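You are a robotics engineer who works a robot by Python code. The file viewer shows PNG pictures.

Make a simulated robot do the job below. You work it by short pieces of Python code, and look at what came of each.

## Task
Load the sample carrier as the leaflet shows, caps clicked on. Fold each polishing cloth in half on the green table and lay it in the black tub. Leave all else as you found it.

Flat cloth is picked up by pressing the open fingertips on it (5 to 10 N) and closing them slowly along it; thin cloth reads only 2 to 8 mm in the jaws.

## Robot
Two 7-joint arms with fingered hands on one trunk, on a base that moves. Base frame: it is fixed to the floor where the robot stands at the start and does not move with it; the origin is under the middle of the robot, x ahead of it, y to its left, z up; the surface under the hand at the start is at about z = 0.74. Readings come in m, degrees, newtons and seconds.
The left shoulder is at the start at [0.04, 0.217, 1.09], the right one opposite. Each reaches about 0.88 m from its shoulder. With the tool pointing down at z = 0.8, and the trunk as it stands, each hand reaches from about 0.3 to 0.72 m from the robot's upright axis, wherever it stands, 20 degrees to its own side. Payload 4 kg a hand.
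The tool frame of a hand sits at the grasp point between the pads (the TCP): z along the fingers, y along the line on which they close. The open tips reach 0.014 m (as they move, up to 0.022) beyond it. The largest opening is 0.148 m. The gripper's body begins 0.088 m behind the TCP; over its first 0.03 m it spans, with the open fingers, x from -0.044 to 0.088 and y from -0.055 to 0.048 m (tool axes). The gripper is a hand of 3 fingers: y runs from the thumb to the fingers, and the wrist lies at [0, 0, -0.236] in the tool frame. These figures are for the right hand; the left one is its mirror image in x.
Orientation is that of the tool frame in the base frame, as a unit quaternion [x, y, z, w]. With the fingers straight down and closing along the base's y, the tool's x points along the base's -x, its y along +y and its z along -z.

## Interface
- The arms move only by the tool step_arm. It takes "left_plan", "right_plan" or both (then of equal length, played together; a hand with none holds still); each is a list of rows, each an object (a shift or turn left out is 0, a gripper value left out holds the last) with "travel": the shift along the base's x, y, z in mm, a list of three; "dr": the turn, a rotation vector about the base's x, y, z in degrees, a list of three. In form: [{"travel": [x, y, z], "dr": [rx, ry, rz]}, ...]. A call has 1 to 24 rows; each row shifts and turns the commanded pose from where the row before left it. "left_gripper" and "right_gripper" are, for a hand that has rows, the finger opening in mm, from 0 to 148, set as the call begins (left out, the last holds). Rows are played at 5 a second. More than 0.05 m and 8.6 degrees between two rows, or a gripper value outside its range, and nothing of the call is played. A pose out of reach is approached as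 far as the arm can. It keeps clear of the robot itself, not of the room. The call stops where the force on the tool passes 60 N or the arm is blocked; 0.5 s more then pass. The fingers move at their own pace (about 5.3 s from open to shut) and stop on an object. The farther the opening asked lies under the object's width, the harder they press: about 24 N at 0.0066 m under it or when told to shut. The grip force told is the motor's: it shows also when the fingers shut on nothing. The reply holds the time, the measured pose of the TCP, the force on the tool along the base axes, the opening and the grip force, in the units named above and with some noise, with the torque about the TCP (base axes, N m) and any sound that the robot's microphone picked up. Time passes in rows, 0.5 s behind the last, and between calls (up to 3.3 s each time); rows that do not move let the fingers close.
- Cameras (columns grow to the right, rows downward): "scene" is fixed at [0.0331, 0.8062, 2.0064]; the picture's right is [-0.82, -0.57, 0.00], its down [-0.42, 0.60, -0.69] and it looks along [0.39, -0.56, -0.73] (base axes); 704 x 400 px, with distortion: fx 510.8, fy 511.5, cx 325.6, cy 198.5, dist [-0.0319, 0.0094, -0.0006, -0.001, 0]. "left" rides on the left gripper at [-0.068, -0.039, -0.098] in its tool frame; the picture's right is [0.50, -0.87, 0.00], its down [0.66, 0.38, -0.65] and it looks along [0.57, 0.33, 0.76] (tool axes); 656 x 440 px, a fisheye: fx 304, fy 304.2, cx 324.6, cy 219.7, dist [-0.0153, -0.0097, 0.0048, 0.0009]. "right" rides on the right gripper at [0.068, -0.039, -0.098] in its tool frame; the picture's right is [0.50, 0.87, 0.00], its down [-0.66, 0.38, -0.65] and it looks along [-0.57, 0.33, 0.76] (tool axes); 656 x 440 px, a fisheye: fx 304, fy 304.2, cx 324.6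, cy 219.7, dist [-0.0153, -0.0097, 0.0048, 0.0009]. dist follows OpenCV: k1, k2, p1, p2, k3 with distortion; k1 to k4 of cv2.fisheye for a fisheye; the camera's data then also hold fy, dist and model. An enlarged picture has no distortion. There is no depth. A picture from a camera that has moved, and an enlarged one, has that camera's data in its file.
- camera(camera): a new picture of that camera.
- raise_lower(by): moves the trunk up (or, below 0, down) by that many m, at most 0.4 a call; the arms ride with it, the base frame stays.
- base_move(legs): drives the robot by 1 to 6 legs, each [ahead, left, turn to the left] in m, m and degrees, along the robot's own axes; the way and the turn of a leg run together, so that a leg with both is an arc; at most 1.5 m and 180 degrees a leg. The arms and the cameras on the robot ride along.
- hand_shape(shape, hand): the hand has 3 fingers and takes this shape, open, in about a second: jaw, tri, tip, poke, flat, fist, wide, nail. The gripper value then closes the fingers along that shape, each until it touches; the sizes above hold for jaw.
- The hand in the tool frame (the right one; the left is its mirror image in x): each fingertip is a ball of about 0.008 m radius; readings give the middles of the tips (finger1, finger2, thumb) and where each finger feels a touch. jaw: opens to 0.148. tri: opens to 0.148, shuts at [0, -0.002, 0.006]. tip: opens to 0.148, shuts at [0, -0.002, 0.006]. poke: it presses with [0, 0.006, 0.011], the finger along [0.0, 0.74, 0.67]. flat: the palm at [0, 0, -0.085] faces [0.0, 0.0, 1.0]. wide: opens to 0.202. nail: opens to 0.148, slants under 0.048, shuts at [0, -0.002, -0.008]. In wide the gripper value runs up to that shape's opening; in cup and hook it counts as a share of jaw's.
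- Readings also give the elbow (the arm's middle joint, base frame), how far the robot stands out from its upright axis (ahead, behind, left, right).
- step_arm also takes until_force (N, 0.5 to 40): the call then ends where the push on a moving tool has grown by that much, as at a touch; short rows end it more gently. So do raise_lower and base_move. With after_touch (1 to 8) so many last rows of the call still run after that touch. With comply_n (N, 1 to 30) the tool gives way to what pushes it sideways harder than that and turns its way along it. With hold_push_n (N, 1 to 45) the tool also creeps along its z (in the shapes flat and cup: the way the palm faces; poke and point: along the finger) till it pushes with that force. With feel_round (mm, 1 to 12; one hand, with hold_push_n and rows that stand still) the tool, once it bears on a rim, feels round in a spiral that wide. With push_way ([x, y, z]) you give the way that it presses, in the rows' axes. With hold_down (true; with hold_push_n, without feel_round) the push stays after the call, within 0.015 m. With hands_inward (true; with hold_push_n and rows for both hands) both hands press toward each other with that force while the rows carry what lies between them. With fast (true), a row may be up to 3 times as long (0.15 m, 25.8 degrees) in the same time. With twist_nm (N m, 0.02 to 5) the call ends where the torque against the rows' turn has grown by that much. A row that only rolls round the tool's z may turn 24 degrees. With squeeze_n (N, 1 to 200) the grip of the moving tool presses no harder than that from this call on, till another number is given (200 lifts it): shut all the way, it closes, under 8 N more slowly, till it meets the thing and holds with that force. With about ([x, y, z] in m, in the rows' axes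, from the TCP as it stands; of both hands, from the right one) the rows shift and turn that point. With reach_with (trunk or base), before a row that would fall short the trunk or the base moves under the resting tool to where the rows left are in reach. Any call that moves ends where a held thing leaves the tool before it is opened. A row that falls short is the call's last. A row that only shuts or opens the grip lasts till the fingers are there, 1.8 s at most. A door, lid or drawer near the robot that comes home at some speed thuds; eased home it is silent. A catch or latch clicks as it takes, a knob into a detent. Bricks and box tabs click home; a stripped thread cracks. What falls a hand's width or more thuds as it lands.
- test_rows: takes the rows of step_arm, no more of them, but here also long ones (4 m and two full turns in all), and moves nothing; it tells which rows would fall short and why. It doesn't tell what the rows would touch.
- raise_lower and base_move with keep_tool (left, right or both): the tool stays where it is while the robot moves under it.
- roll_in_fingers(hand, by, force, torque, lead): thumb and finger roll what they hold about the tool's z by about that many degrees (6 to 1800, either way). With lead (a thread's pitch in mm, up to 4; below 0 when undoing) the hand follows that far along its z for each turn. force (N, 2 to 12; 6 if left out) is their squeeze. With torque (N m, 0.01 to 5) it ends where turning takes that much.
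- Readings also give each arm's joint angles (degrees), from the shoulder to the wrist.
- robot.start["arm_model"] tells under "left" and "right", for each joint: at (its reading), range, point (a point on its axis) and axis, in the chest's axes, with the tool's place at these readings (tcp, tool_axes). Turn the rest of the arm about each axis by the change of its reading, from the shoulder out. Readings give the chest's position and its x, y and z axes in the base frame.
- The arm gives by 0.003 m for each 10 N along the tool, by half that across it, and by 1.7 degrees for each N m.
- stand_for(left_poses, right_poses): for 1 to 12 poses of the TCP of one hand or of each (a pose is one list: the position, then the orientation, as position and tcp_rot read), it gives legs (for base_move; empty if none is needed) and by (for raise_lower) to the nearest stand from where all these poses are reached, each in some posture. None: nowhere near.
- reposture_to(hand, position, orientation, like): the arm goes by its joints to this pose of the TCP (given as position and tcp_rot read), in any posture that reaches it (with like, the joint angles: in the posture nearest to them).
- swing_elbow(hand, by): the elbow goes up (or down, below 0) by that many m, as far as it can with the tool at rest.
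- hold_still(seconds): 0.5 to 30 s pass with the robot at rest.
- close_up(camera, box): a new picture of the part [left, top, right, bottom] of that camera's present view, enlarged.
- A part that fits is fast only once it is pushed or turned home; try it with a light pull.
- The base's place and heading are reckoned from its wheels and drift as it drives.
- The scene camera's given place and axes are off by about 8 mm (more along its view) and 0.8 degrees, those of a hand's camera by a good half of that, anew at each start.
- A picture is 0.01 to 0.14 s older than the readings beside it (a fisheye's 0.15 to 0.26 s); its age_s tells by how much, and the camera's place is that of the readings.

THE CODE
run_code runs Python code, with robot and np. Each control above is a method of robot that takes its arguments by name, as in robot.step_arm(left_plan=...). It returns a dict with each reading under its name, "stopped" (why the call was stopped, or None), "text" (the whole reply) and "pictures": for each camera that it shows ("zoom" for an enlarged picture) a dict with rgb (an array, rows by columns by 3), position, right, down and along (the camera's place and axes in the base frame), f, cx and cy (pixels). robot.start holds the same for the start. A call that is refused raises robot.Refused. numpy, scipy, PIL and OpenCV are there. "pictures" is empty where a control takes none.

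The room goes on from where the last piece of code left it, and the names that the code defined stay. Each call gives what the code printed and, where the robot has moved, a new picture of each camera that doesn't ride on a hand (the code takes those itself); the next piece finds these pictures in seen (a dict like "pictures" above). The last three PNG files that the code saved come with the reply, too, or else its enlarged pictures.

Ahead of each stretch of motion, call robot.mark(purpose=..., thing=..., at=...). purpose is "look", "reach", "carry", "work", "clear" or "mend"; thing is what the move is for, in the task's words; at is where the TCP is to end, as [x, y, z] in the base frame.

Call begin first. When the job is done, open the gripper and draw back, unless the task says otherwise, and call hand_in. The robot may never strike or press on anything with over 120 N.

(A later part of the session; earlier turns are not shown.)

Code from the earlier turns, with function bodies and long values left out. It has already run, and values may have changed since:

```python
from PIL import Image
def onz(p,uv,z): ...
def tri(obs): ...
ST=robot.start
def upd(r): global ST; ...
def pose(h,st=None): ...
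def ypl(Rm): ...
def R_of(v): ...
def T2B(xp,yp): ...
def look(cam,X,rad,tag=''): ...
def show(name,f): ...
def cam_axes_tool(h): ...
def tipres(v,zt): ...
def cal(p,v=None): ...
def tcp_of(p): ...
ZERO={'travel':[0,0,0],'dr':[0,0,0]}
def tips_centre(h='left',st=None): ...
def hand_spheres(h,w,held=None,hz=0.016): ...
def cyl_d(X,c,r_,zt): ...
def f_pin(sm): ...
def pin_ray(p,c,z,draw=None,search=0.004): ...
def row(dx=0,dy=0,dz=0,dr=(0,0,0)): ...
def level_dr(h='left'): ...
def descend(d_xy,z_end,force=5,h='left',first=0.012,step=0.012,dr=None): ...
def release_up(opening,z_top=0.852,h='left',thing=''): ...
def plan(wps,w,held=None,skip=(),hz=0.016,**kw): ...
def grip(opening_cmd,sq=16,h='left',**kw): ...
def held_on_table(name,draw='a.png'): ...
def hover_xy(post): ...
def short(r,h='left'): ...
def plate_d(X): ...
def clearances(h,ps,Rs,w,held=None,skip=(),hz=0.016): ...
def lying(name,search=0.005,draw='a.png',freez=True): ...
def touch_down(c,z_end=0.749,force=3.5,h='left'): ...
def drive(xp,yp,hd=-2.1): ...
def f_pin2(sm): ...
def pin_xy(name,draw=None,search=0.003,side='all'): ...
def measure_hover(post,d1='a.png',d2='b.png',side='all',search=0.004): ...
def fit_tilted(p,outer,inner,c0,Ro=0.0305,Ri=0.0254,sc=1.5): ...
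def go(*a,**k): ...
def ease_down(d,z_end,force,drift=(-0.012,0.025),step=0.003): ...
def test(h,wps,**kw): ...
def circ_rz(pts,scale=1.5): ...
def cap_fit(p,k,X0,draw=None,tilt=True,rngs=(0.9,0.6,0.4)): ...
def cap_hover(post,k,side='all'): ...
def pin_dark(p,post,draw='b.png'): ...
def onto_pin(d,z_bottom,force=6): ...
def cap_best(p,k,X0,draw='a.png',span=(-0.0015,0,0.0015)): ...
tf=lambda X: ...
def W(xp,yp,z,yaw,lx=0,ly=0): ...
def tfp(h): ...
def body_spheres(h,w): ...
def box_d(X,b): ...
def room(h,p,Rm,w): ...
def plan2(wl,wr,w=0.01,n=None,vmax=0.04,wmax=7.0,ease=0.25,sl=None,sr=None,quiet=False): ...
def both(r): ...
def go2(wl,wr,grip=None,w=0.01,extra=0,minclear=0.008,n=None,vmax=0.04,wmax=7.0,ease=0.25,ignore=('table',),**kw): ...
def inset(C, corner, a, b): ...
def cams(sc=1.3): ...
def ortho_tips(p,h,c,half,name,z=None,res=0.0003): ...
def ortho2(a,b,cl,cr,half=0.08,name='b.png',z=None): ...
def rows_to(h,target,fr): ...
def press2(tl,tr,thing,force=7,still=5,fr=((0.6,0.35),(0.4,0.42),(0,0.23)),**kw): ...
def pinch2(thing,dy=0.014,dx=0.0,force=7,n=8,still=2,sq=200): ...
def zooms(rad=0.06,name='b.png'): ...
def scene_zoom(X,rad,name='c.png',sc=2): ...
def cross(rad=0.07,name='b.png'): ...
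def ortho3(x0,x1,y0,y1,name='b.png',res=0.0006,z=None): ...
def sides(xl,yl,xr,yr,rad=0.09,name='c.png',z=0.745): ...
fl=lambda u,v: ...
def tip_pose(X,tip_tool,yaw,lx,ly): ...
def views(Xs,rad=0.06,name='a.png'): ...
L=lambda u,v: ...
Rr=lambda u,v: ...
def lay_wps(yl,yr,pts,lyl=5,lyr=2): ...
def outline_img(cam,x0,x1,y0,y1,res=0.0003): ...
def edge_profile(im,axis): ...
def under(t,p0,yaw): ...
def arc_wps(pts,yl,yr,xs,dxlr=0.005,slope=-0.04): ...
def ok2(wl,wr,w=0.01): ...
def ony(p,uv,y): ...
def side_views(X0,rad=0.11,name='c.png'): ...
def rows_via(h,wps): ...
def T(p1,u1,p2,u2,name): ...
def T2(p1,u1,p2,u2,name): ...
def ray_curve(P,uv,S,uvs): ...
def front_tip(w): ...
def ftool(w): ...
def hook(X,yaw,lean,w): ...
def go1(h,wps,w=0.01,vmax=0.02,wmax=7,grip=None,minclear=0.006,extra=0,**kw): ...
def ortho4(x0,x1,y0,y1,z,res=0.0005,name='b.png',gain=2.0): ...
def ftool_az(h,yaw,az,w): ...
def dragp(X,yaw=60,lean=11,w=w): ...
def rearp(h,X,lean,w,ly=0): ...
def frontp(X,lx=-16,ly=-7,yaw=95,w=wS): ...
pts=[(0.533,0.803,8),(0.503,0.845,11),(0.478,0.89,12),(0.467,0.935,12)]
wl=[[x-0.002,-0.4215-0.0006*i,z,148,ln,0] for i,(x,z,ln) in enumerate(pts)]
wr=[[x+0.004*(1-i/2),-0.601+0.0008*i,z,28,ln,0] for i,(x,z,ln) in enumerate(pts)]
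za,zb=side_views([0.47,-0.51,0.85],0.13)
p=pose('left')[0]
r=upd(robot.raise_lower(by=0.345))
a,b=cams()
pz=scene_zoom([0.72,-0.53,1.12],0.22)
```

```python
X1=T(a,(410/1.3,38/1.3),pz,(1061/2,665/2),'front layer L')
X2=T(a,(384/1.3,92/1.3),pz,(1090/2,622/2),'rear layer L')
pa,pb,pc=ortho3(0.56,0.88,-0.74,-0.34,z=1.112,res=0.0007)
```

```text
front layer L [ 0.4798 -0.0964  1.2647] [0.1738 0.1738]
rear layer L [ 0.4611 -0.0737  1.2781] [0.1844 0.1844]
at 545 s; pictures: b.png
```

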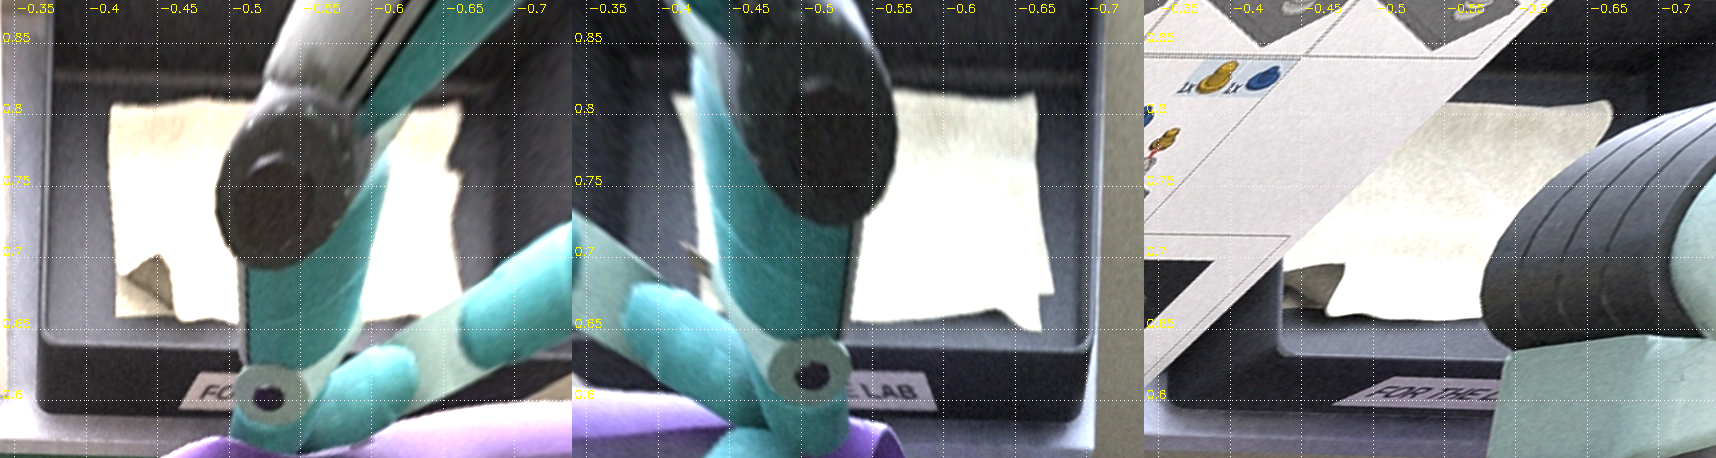

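```python
def TT(p1,u1,p2,u2,name):
    X,e=tri([(cal(p1),u1),(cal(p2),u2)]); print(name,X.round(4),tf(X),np.round(e,4)); return X
X1=TT(a,(410/1.3,38/1.3),pz,(1061/2,665/2),'front layer L')
X2=TT(a,(384/1.3,92/1.3),pz,(1090/2,622/2),'rear layer L')
yl,yr=-0.420,-0.596
for nm,pts in dict(fb=[(0.52,1.31,11,1),(0.58,1.335,8,1),(0.64,1.325,2,1),(0.657,1.266,-2,1),(0.657,1.244,-7,1),(0.685,1.236,-7,1),(0.715,1.230,-4,1),(0.752,1.21,2,1),(0.78,1.17,6,1),(0.808,1.133,10,1)],
  bf=[(0.52,1.31,11,1),(0.58,1.335,12,1),(0.70,1.33,18,1),(0.80,1.31,26,1),(0.832,1.28,28,1),(0.82,1.241,26,1),(0.79,1.226,23,1),(0.75,1.20,18,1),(0.715,1.17,12,1),(0.69,1.14,8,1)]).items():
    wl,wr=lay_wps(yl,yr,pts); print(nm,ok2(wl,wr))
```

```text
front layer L [ 0.4564 -0.3735  1.1451] [[ 0.4697 -0.3565  1.1451]] [0.0002 0.0002]
rear layer L [ 0.4589 -0.4086  1.146 ] [[ 0.4736 -0.3915  1.146 ]] [0.0008 0.0008]
fb (True, 'every row is in reach\nleft fingertips at the last pose, as now bent (base frame): [[0.78, -0.451, 1.125], [0.797, -0.456, 1.128], [0.795, -0.445, 1.129]]\nright fingertips at the last pose, as now bent (base frame): [[0.779, -0.619, 1.126], [0.791, -0.621, 1.133], [0.789, -0.63, 1.128]]', {'l:shelf': (0.011, 16.0), 'l:wall': (0.038, 16.0), 'l:tub': (0.022, 16.0), 'l:leaflet': (0.018, 13.5), 'r:shelf': (0.011, 16.0), 'r:wall': (0.038, 16.0), 'r:tub': (0.017, 16.0)})
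bf (True, 'every row is in reach\nleft fingertips at the last pose, as now bent (base frame): [[0.662, -0.446, 1.132], [0.678, -0.451, 1.135], [0.676, -0.441, 1.136]]\nright fingertips at the last pose, as now bent (base frame): [[0.661, -0.615, 1.133], [0.673, -0.617, 1.14], [0.671, -0.625, 1.135]]', {'l:shelf': (0.018, 20.0), 'l:wall': (0.033, 13.0), 'l:tub': (0.007, 20.0), 'l:leaflet': (0.023, 13.0), 'r:shelf': (0.018, 20.0), 'r:wall': (0.034, 13.0), 'r:tub': (0.007, 20.0)})
at 549 s; pictures: scene
```

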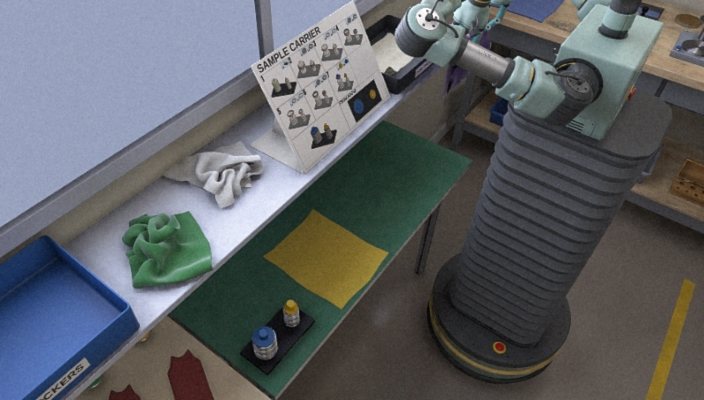

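```python
zl=look('left',[0.68,-0.44,1.12],0.06); zr=look('right',[0.68,-0.44,1.12],0.06); zs=look('scene',[0.68,-0.44,1.12],0.06)
ims=[np.asarray(Image.fromarray(z_['rgb']).resize((600,int(600*z_['rgb'].shape[0]/z_['rgb'].shape[1])))) for z_ in (zl,zr,zs)]
H=max(i.shape[0] for i in ims); ims=[np.pad(i,((0,H-i.shape[0]),(0,0),(0,0))) for i in ims]
Image.fromarray(np.concatenate(ims,1)).save('c.png'); print([z_['rgb'].shape for z_ in (zl,zr,zs)])
```

```text
[(656, 656, 3), (656, 656, 3), (397, 704, 3)]
at 555 s; pictures: c.png
```

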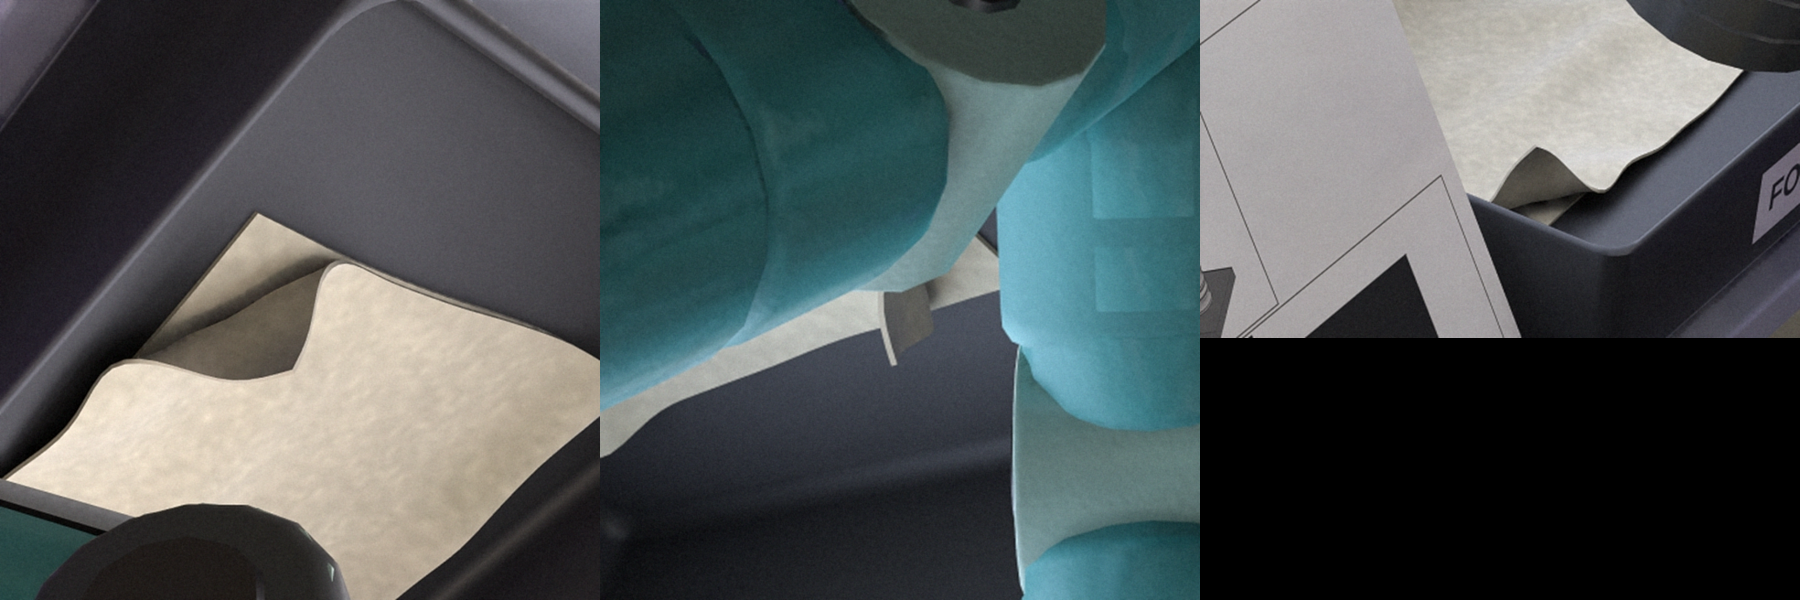

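```python
s=656/600; s2=704/600
Xf,e=tri([(cal(zl),(293*s,369*s)),(cal(zr),(294*s,365*s)),(cal(zs),(336*s2,147*s2))]); print('fin tip',Xf.round(4),tf(Xf),e)
for nm,uv in dict(low_corner=(257,213),base_near=(338,262),base_side=(130,362)).items():
    X=onz(cal(zl),(uv[0]*s,uv[1]*s),1.113); print(nm,np.round(X,4),tf(X))
```

```text
fin tip [ 0.676  -0.4417  1.1386] [[ 0.6917 -0.4166  1.1386]] [np.float64(0.0012741215964463626), np.float64(0.001394962423608625), np.float64(0.00040314840924093377)]
low_corner [[ 0.6592 -0.4212  1.113 ]] [[ 0.6742 -0.3968  1.113 ]]
base_near [[ 0.6893 -0.423   1.113 ]] [[ 0.7043 -0.3975  1.113 ]]
base_side [[ 0.6602 -0.4646  1.113 ]] [[ 0.6768 -0.4401  1.113 ]]
at 555 s; pictures: none, as the robot has not moved
```

```python
yl,yr=-0.420,-0.596
pts=[(0.52,1.31,11,0.5),(0.58,1.335,12,1),(0.70,1.325,18,1),(0.795,1.302,26,1),(0.830,1.278,28,1)]
wl,wr=lay_wps(yl,yr,pts)
wl[0][:2]=T2B(0.52,-0.411); wr[0][:2]=T2B(0.523,-0.587)
print(ok2(wl,wr))
for e in [(0.688,1.14,0),(0.685,1.14,-4),(0.68,1.14,-6)]:
    p2=[(0.815,1.243,26,1),(0.78,1.232,22,1),(0.742,1.212,15,1),(0.712,1.178,7,1),e+(1,)]
    w1,w2=lay_wps(yl,yr,pts+p2); print(e,ok2(w1,w2,w=0.034)[::2])
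robot.mark(purpose='carry',thing='purple polishing cloth',at=wl[-1][:3])
r=go2(wl,wr,vmax=0.025,wmax=5,ease=0.3,extra=2)
a,b=cams()
pz=scene_zoom([0.76,-0.53,1.16],0.2)
```

```text
(True, 'every row is in reach\nleft fingertips at the last pose, as now bent (base frame): [[0.806, -0.451, 1.267], [0.82, -0.457, 1.275], [0.818, -0.446, 1.275]]\nright fingertips at the last pose, as now bent (base frame): [[0.803, -0.619, 1.269], [0.813, -0.622, 1.28], [0.812, -0.631, 1.275]]', {'l:wall': (0.032, 13.0), 'l:leaflet': (0.027, 13.0), 'r:wall': (0.032, 13.0)})
(0.688, 1.14, 0) (True, {'l:shelf': (0.018, 20.0), 'l:wall': (0.035, 13.0), 'l:tub': (0.013, 20.0), 'l:leaflet': (0.023, 13.0), 'r:shelf': (0.019, 20.0), 'r:wall': (0.035, 12.0), 'r:tub': (0.013, 20.0)})
(0.685, 1.14, -4) (True, {'l:shelf': (0.017, 21.0), 'l:wall': (0.032, 13.0), 'l:tub': (0.014, 21.0), 'l:leaflet': (0.024, 13.0), 'r:shelf': (0.018, 21.0), 'r:wall': (0.032, 13.0), 'r:tub': (0.014, 21.0)})
(0.68, 1.14, -6) (True, {'l:shelf': (0.017, 21.0), 'l:wall': (0.034, 13.0), 'l:tub': (0.012, 21.0), 'l:leaflet': (0.024, 13.0), 'r:shelf': (0.018, 21.0), 'r:wall': (0.035, 13.0), 'r:tub': (0.012, 21.0)})
22 rows {'l:wall': (0.032, 22.0), 'l:leaflet': (0.027, 22.0), 'r:wall': (0.032, 22.0)}
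t 565.5 | p [0.8135, -0.4508, 1.2784] ypl [150.   28.3   5. ] F [-0.1, 0.4, 1.3] w 0.0 g 13.6 | elbow [0.488, -0.289, 1.435] q [107.0, 6.5, -92.9, 51.1, -131.5, 100.8, 75.4] chest z 1.3283 base [0.0934, -0.5024, -2.2] []
t 565.5 | p [0.8071, -0.6259, 1.2789] ypl [30.1 28.   2.3] F [-0.1, 1.3, -2.3] w 0.0 g 13.9 | elbow [0.47, -0.793, 1.417] q [103.6, 14.1, -84.2, 57.1, -131.0, 98.4, 71.2] chest z 1.3283 base [0.0934, -0.5024, -2.2] []
at 567 s; pictures: scene, a.png, c.png
```

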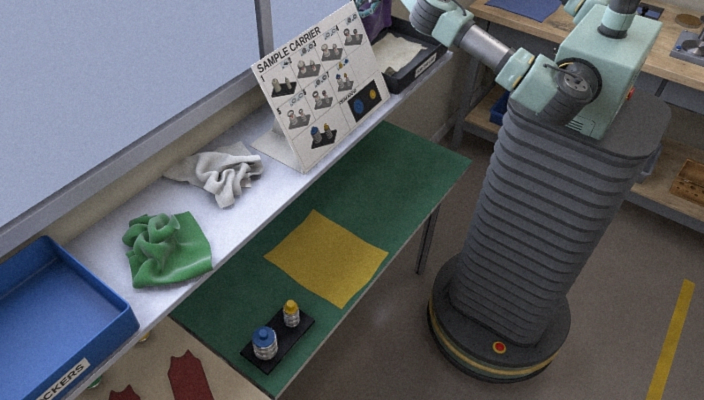

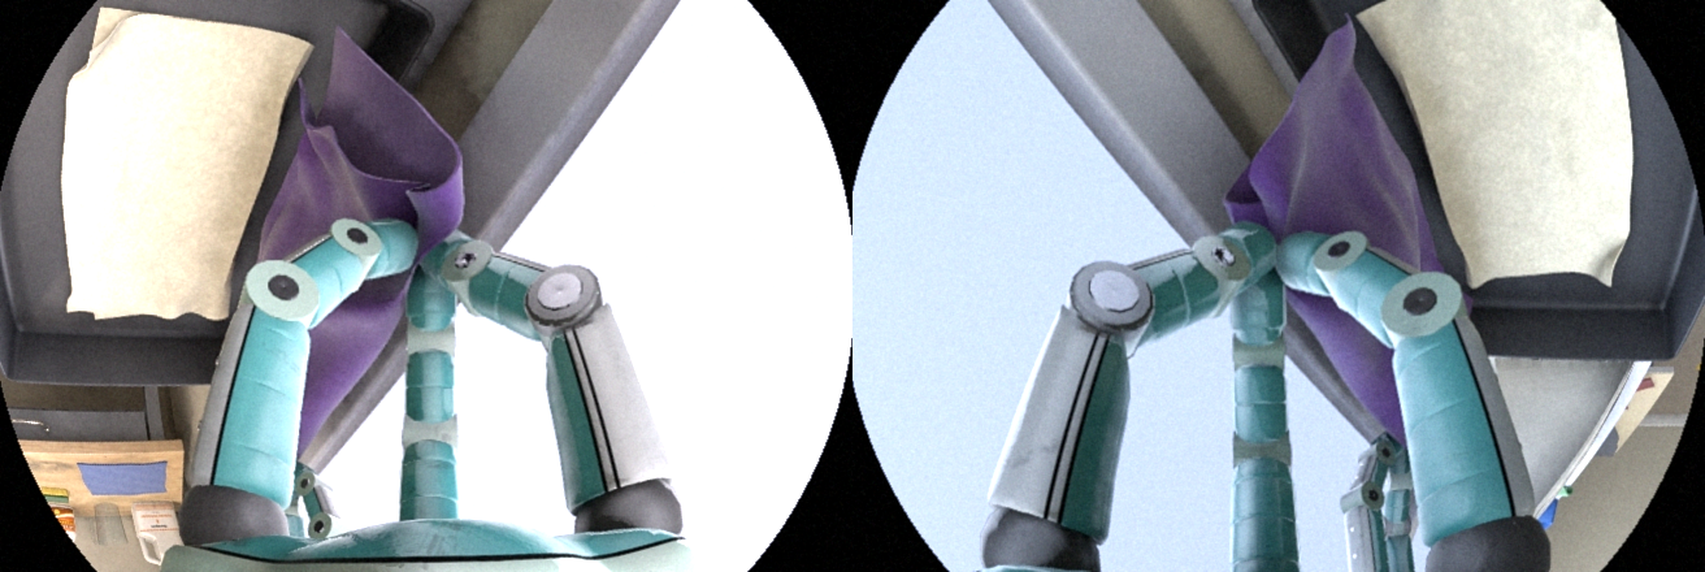

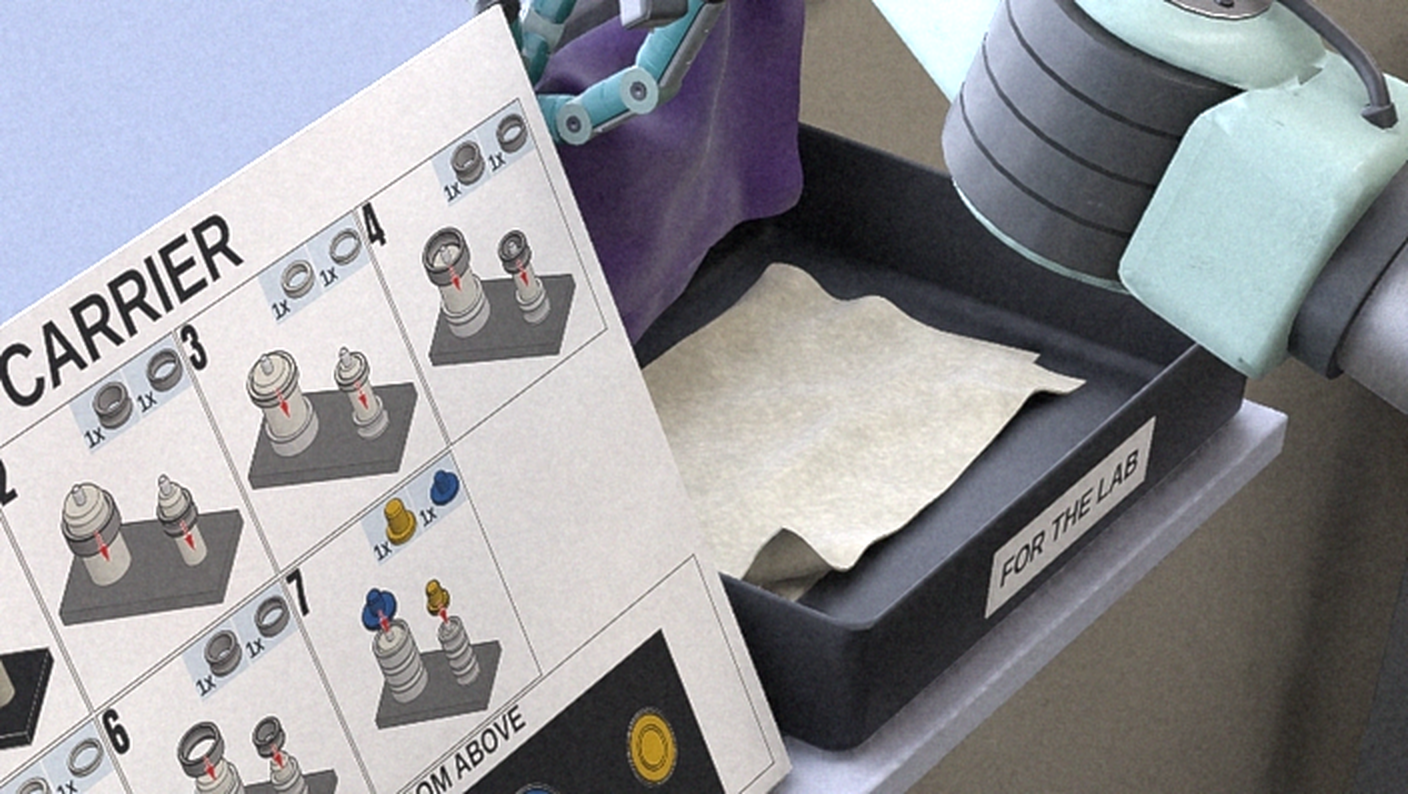

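```python
p2=[(0.826,1.257,27,1),(0.808,1.241,25,1),(0.775,1.231,21,1)]
wl,wr=lay_wps(yl,yr,p2)
robot.mark(purpose='carry',thing='purple polishing cloth',at=wl[-1][:3])
r=go2(wl,wr,vmax=0.012,wmax=3,extra=1)
a,b=cams()
pz=scene_zoom([0.76,-0.53,1.16],0.2)
```

```text
10 rows {'l:wall': (0.032, 0.0), 'l:leaflet': (0.023, 4.0), 'r:wall': (0.033, 1.0)}
t 570.5 | p [0.7582, -0.4483, 1.2311] ypl [149.8  20.7   4.8] F [0.4, 0.5, 1.0] w 0.0 g 14.1 | elbow [0.49, -0.253, 1.422] q [105.0, 12.1, -93.7, 66.3, -130.0, 106.0, 82.2] chest z 1.3283 base [0.0934, -0.5024, -2.2] []
t 570.5 | p [0.7523, -0.6243, 1.2309] ypl [30.  21.2  1.9] F [0.2, 1.4, -1.4] w 0.0 g 13.9 | elbow [0.465, -0.825, 1.399] q [101.1, 19.2, -85.9, 71.5, -130.3, 103.3, 78.2] chest z 1.3283 base [0.0934, -0.5024, -2.2] []
at 573 s; pictures: scene, a.png, c.png
```

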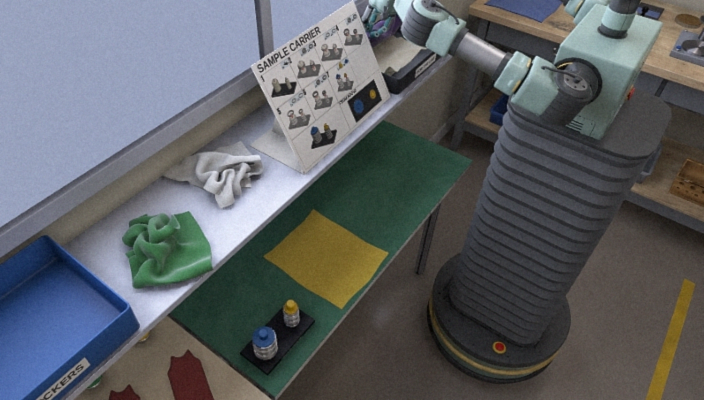

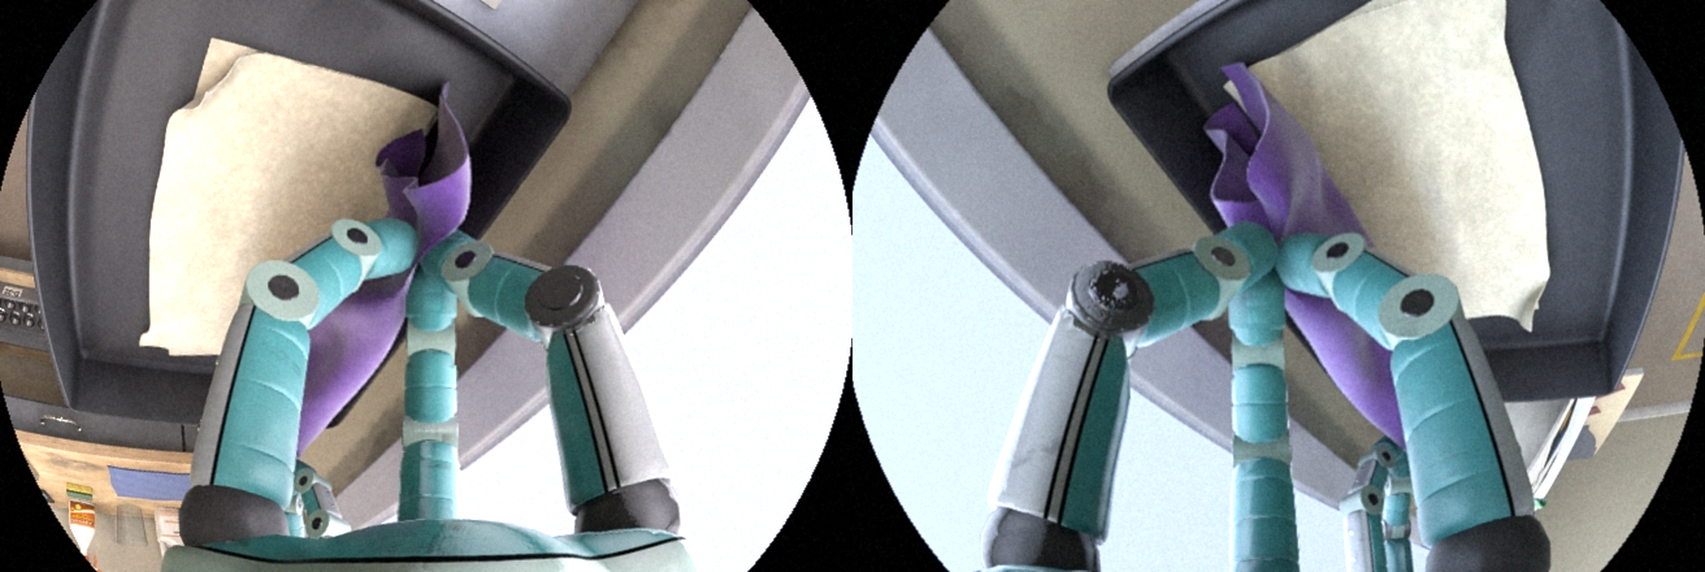

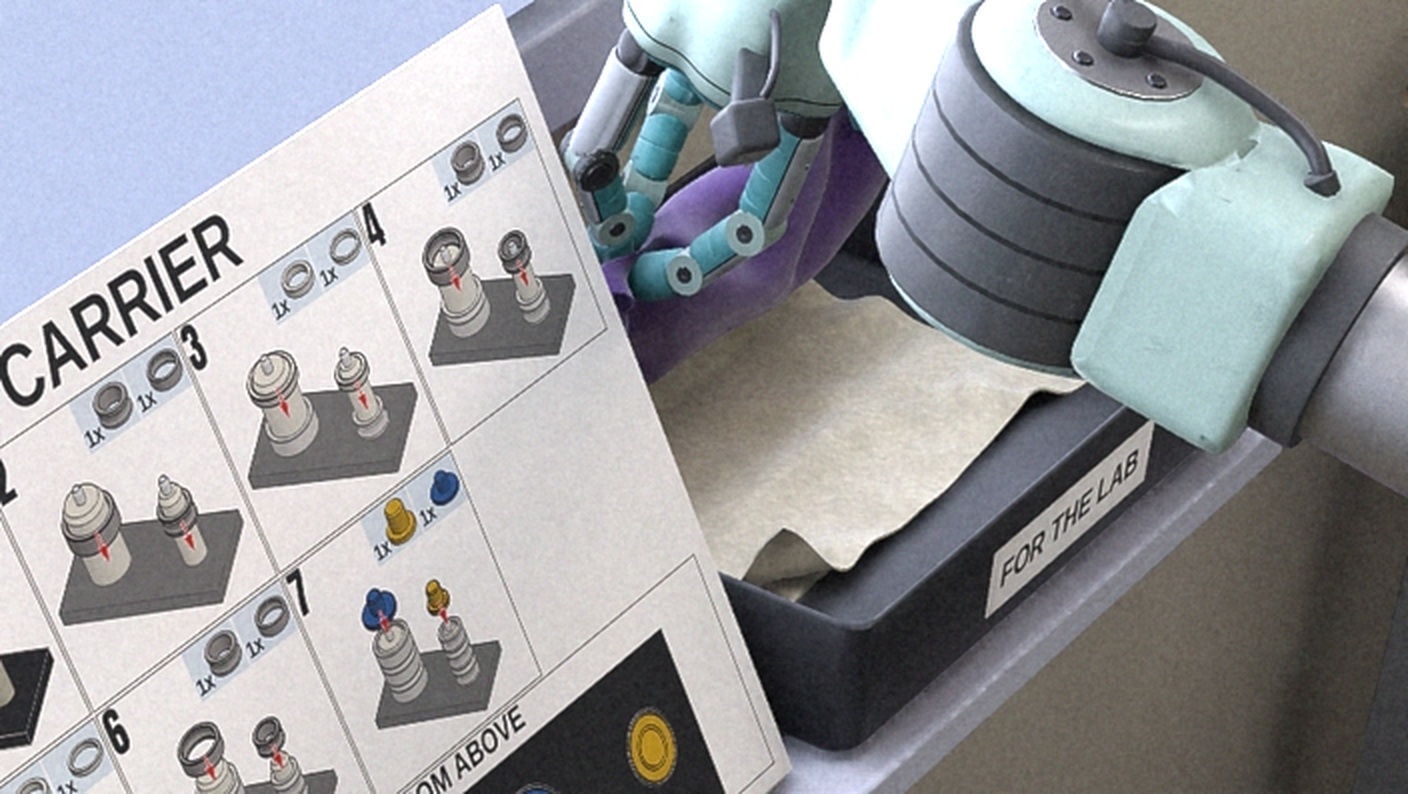

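```python
p2=[(0.742,1.212,15,1),(0.712,1.180,7,1),(0.694,1.155,1,1),(0.684,1.140,-3,1)]
wl,wr=lay_wps(yl,yr,p2)
robot.mark(purpose='carry',thing='purple polishing cloth',at=wl[-1][:3])
r=go2(wl,wr,vmax=0.012,wmax=3,extra=1)
a,b=cams()
pz=scene_zoom([0.74,-0.53,1.14],0.2)
pa,pb,pc=ortho3(0.60,0.88,-0.72,-0.36,z=1.118,res=0.0006)
```

```text
15 rows {'l:shelf': (0.019, 15.0), 'l:tub': (0.018, 15.0), 'r:shelf': (0.019, 15.0), 'r:tub': (0.017, 15.0)}
t 576.7 | p [0.6682, -0.4455, 1.1402] ypl [150.1  -2.8   5.2] F [0.5, 1.1, 0.2] w 0.0 g 13.8 | elbow [0.498, -0.247, 1.376] q [97.6, 13.0, -94.8, 69.1, -122.2, 117.4, 78.3] chest z 1.3292 base [0.0934, -0.5024, -2.2] []
t 576.7 | p [0.6617, -0.6201, 1.1396] ypl [29.8 -2.9  2.1] F [0.6, 0.1, 0.4] w 0.0 g 14.6 | elbow [0.471, -0.827, 1.357] q [94.2, 19.6, -88.3, 73.1, -122.1, 115.5, 73.7] chest z 1.3292 base [0.0934, -0.5024, -2.2] []
at 577 s; pictures: scene, a.png, c.png, b.png
```

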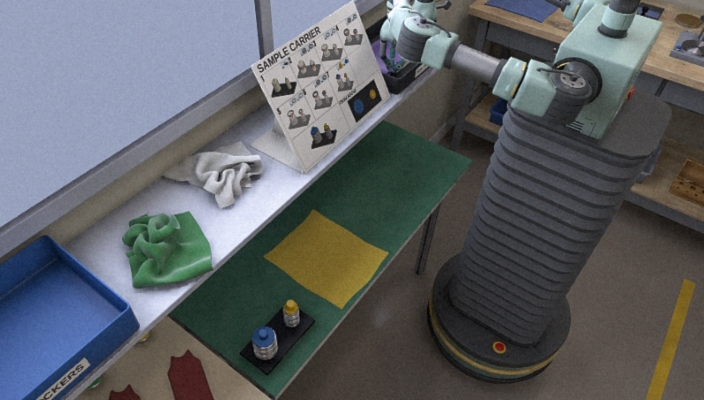

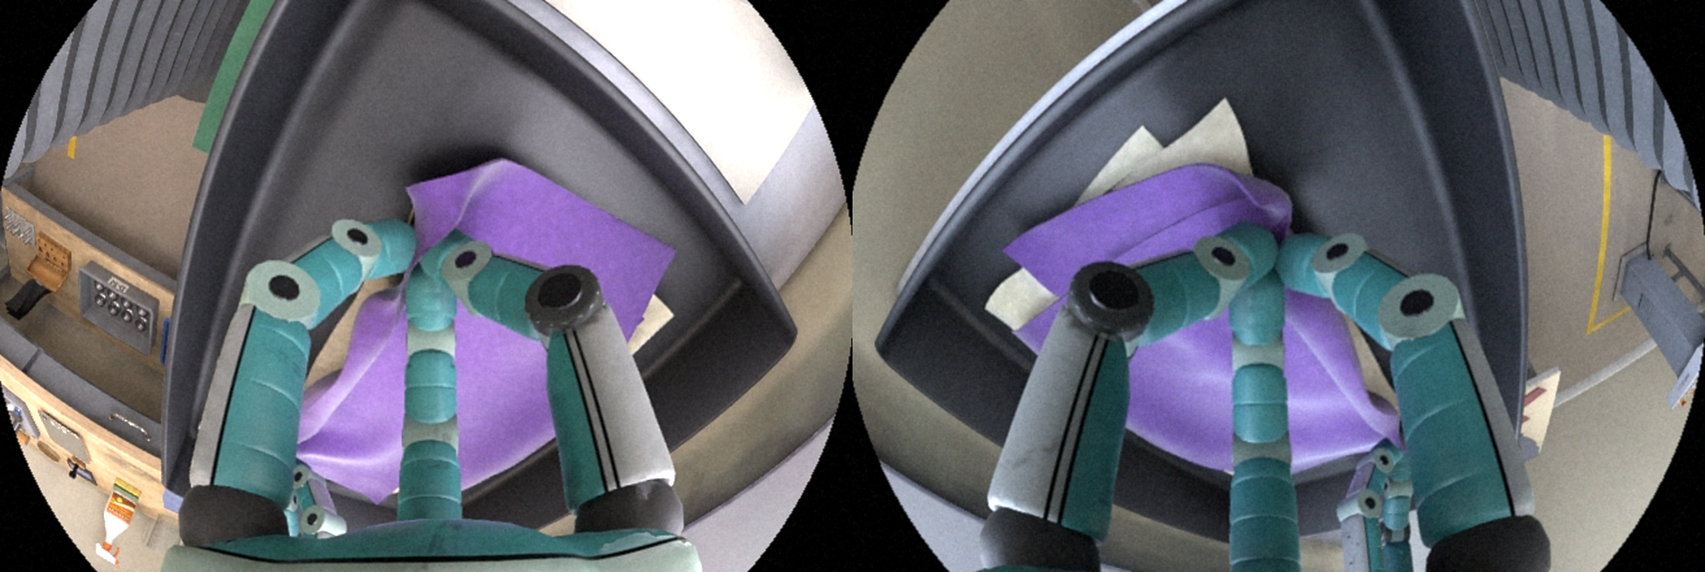

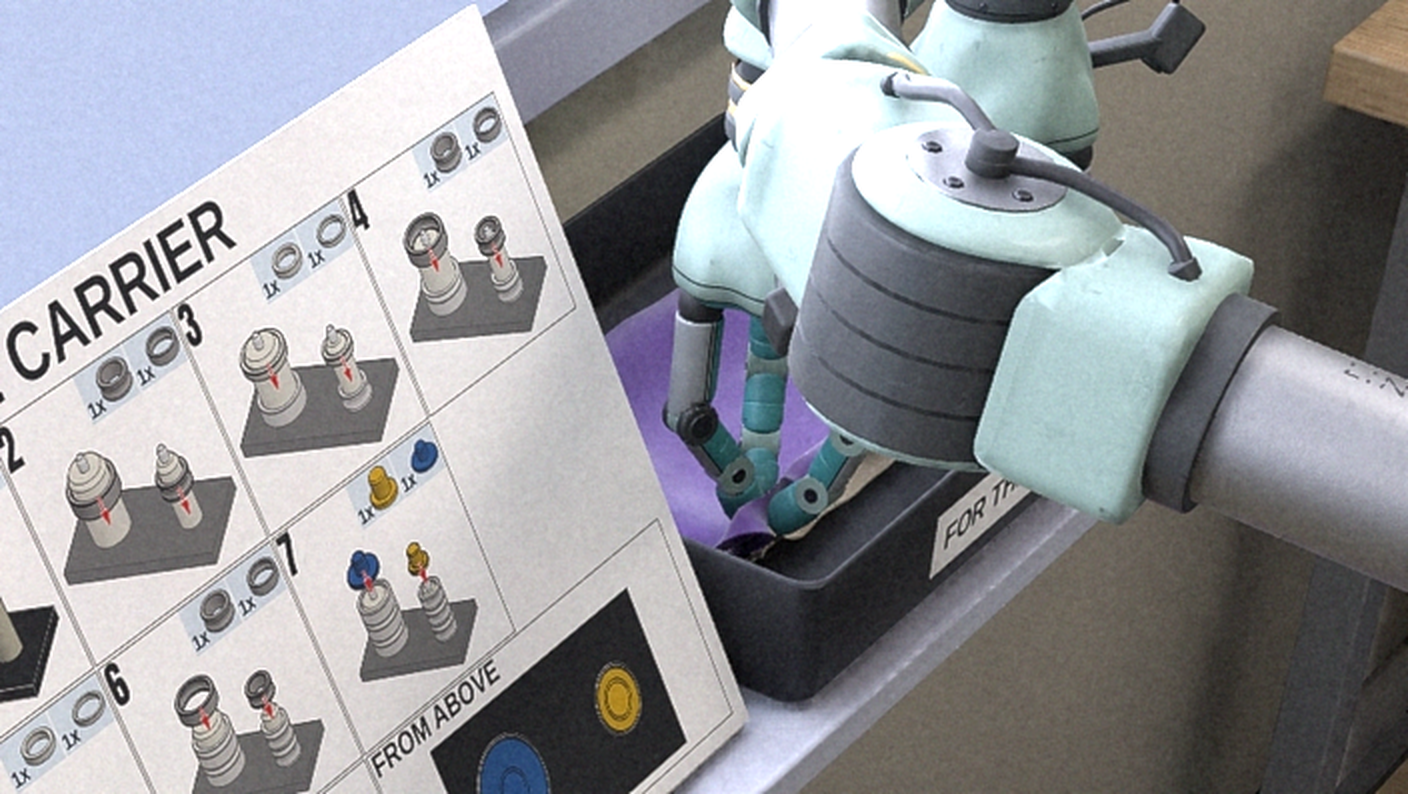

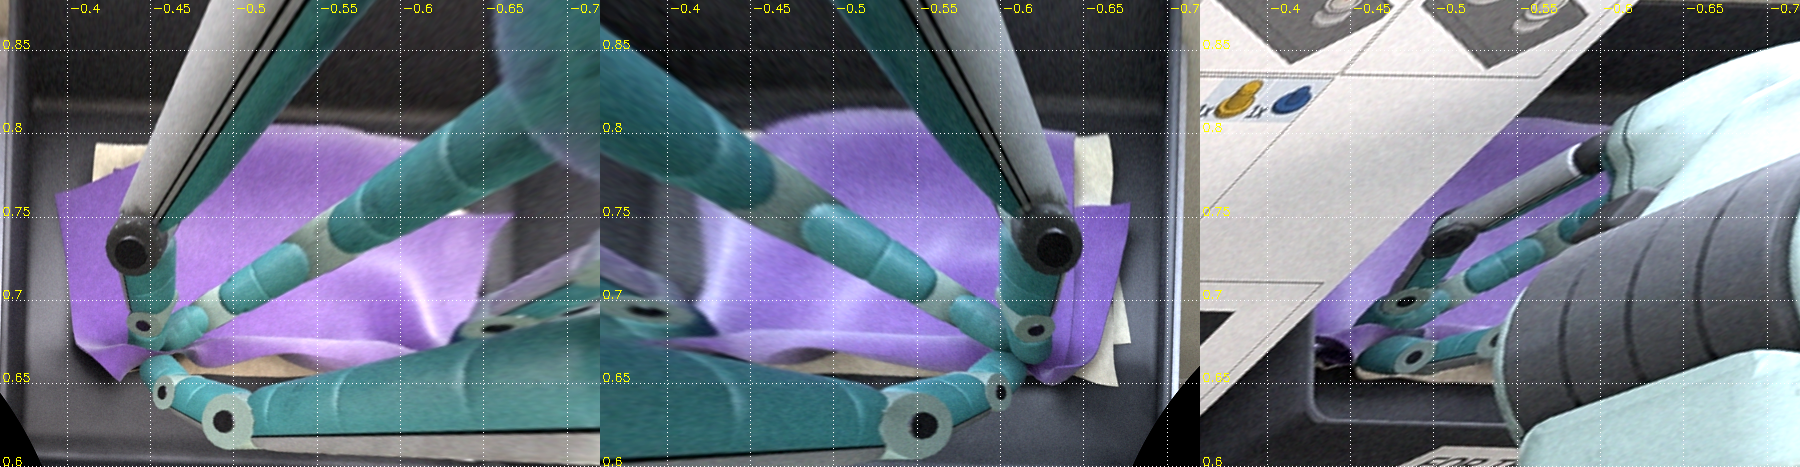

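```python
zl=look('left',[0.76,-0.43,1.118],0.07); zr=look('right',[0.76,-0.655,1.118],0.07); zl2=look('left',[0.76,-0.64,1.118],0.08)
ims=[np.asarray(Image.fromarray(z_['rgb']).resize((600,int(600*z_['rgb'].shape[0]/z_['rgb'].shape[1])))) for z_ in (zl,zr,zl2)]
H=max(i.shape[0] for i in ims); ims=[np.pad(i,((0,H-i.shape[0]),(0,0),(0,0))) for i in ims]
Image.fromarray(np.clip(np.concatenate(ims,1)*1.2,0,255).astype(np.uint8)).save('c.png')
```

```text
at 577 s; pictures: c.png
```

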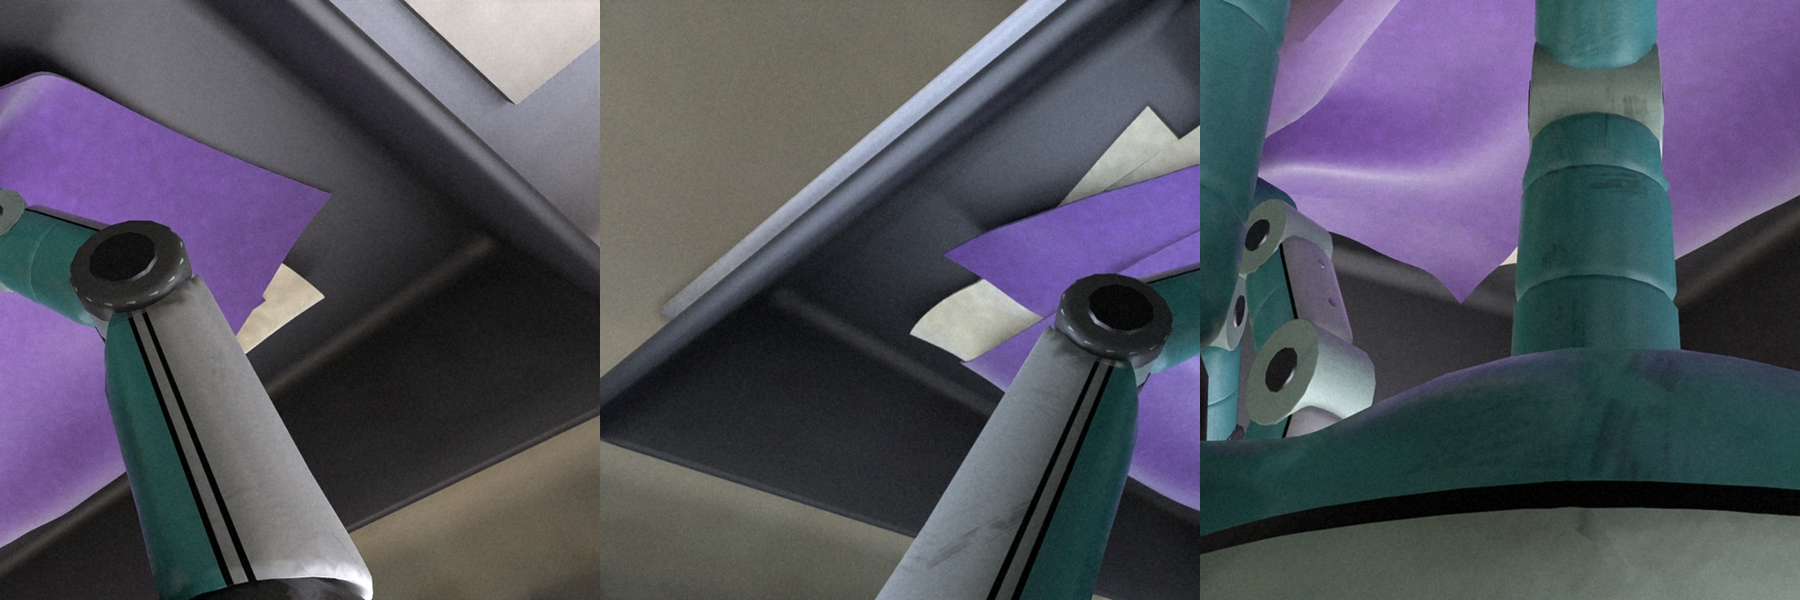

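```python
def rp(X,lean=14,w=0.044,ly=0): return rearp('right',X,lean,w,ly)
p=pose('right')[0]
print(ST['right_fingertips'])
tgt=rp([0.725,-0.622,1.146])
print(np.round(tgt,4))
stay=[[*pose('left')[0],*ypl(pose('left')[1])]]
wr=[[p[0]+0.002,p[1],1.155,30,0,2],[p[0]+0.025,p[1],1.168,29,5,1],[0.73,-0.622,1.166,28,11,0],tgt]
print(ok2(stay,wr,w=0.044))
print(ok2(stay,wr+[rp([0.725,-0.622,1.122]),rp([0.687,-0.630,1.122])],w=0.044))
```

```text
[[0.0031, 0.0091, 0.0069], [-0.0082, -0.0005, 0.0022], [0.0001, -0.0065, 0.0063]]
[ 0.7448 -0.6425  1.1571 28.     14.      0.    ]
(True, 'every row is in reach\nleft fingertips at the last pose, as now bent (base frame): [[0.656, -0.446, 1.134], [0.673, -0.451, 1.134], [0.671, -0.44, 1.135]]\nright fingertips at the last pose, as now bent (base frame): [[0.74, -0.636, 1.149], [0.752, -0.639, 1.157], [0.749, -0.648, 1.152]]', {'l:shelf': (0.017, 0.0), 'l:tub': (0.011, 4.0), 'r:shelf': (0.018, 0.0), 'r:tub': (0.01, 0.0)})
(True, 'every row is in reach\nleft fingertips at the last pose, as now bent (base frame): [[0.656, -0.446, 1.134], [0.673, -0.451, 1.134], [0.671, -0.44, 1.135]]\nright fingertips at the last pose, as now bent (base frame): [[0.702, -0.644, 1.125], [0.715, -0.647, 1.133], [0.711, -0.656, 1.128]]', {'l:shelf': (0.017, 0.0), 'l:tub': (0.011, 7.0), 'r:shelf': (0.006, 6.0), 'r:tub': (-0.002, 6.5)})
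at 577 s; pictures: scene
```

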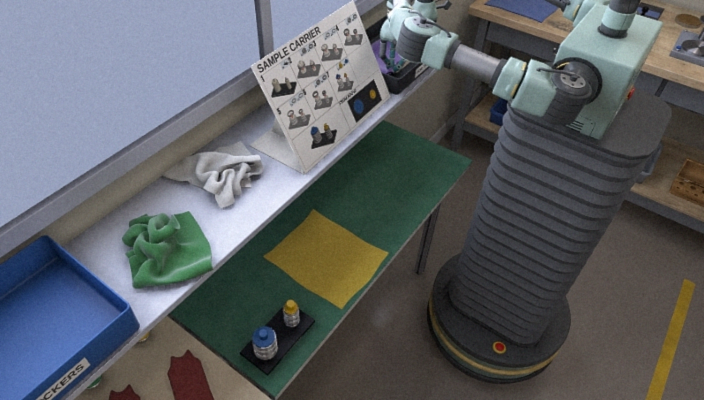

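```python
def ftool_az(h,yaw,az,w):
    R0=R_of([yaw,0,0]); T_=np.array([[0.866,0.5,0],[-0.866,0.5,0],[0,-1,0]]); V=T_@R0.T
    i=int(np.argmax(V[:,0]*np.cos(np.radians(az))+V[:,1]*np.sin(np.radians(az))))
    return np.r_[T_[i,:2]*(w/2+0.009),0.006]
wR=0.040
def rp(X,lean=14,w=wR,ly=0): return rearp('right',X,lean,w,ly)
tgt=rp([0.725,-0.615,1.146]); print(np.round(tgt,4))
wr=[[p[0]+0.004,p[1],1.155,30,0,2],[p[0]+0.025,p[1]+0.001,1.168,29,5,1],[0.73,-0.617,1.166,28,11,0],tgt]
print(ok2(stay,wr+[rp([0.725,-0.615,1.122]),rp([0.687,-0.622,1.122])],w=wR)[::2])
robot.mark(purpose='clear',thing='purple polishing cloth',at=[p[0],p[1],p[2]])
r=upd(robot.step_arm(right_plan=[ZERO]*4+[row(0.001,0,0.003)],right_gripper=40)); short(r,'right')
a,b=cams()
```

```text
[ 0.7517 -0.616   1.1588 28.     14.      0.    ]
(True, {'l:shelf': (0.017, 0.0), 'l:tub': (0.011, 0.0), 'r:shelf': (0.008, 5.0), 'r:tub': (0.011, 0.0)})
t 578.8 | p [0.6627, -0.6212, 1.1425] ypl [29.8 -2.9  2.1] F [0.6, 0.3, -0.2] w 0.0411 g 0.1 | elbow [0.471, -0.827, 1.359] q [94.6, 19.5, -88.3, 72.7, -121.9, 115.8, 73.2] chest z 1.3292 base [0.0934, -0.5024, -2.2] []
at 579 s; pictures: scene, a.png
```

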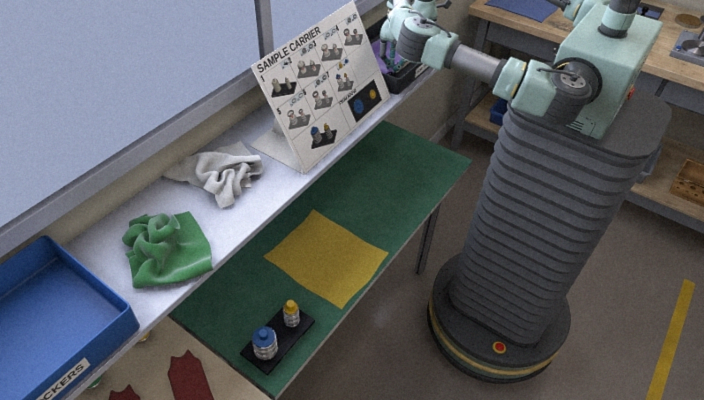

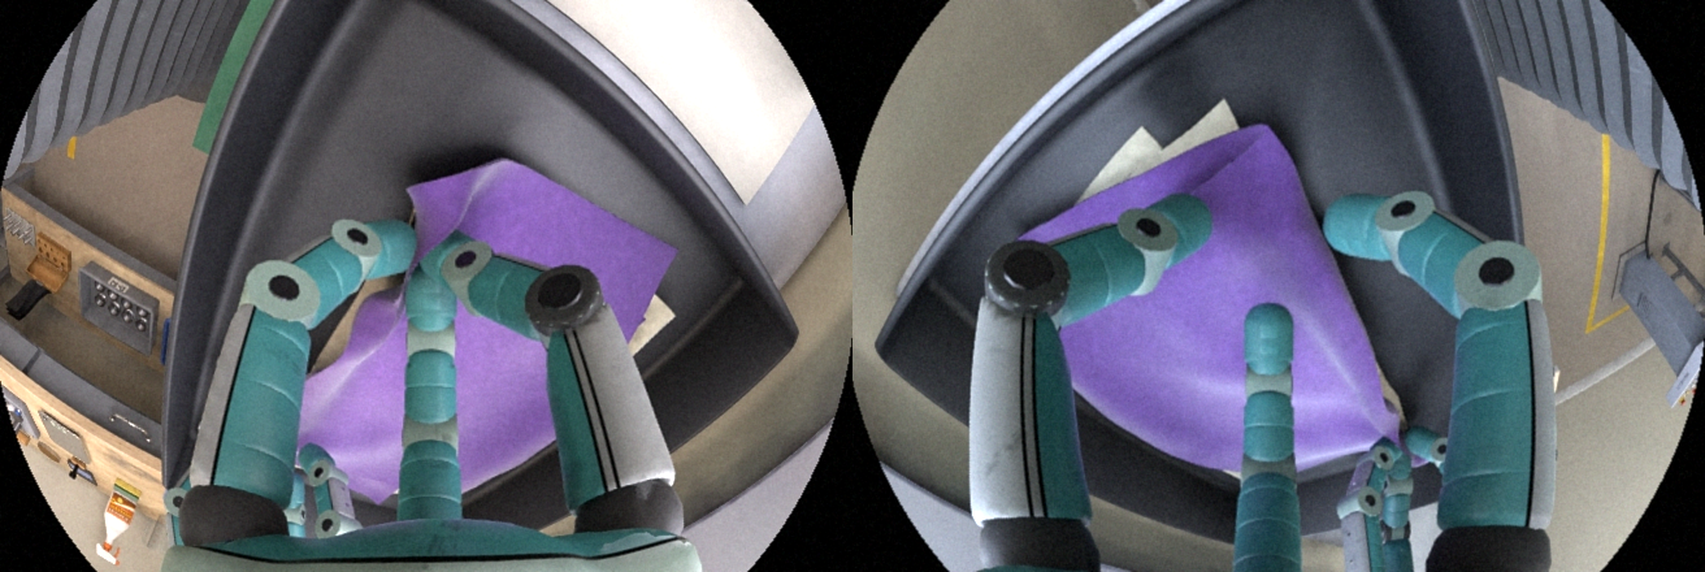

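```python
robot.mark(purpose='mend',thing='purple polishing cloth',at=tgt[:3])
r=go1('right',wr,w=wR,vmax=0.02,wmax=5)
a,b=cams()
pa,pb,pc=ortho3(0.60,0.86,-0.72,-0.36,z=1.118,res=0.0006)
```

```text
8 rows {'l:shelf': (0.017, 0.0), 'l:tub': (0.011, 0.0), 'r:shelf': (0.021, 0.0), 'r:tub': (0.014, 0.0)}
t 580.9 | p [0.7516, -0.615, 1.1591] ypl [28.2 13.8  0. ] F [-0.4, 0.9, -1.1] w 0.0411 g 0.1 | elbow [0.478, -0.798, 1.364] q [95.1, 14.8, -87.5, 63.9, -130.1, 103.8, 76.4] chest z 1.3292 base [0.0934, -0.5024, -2.2] []
at 581 s; pictures: scene, a.png, b.png
```

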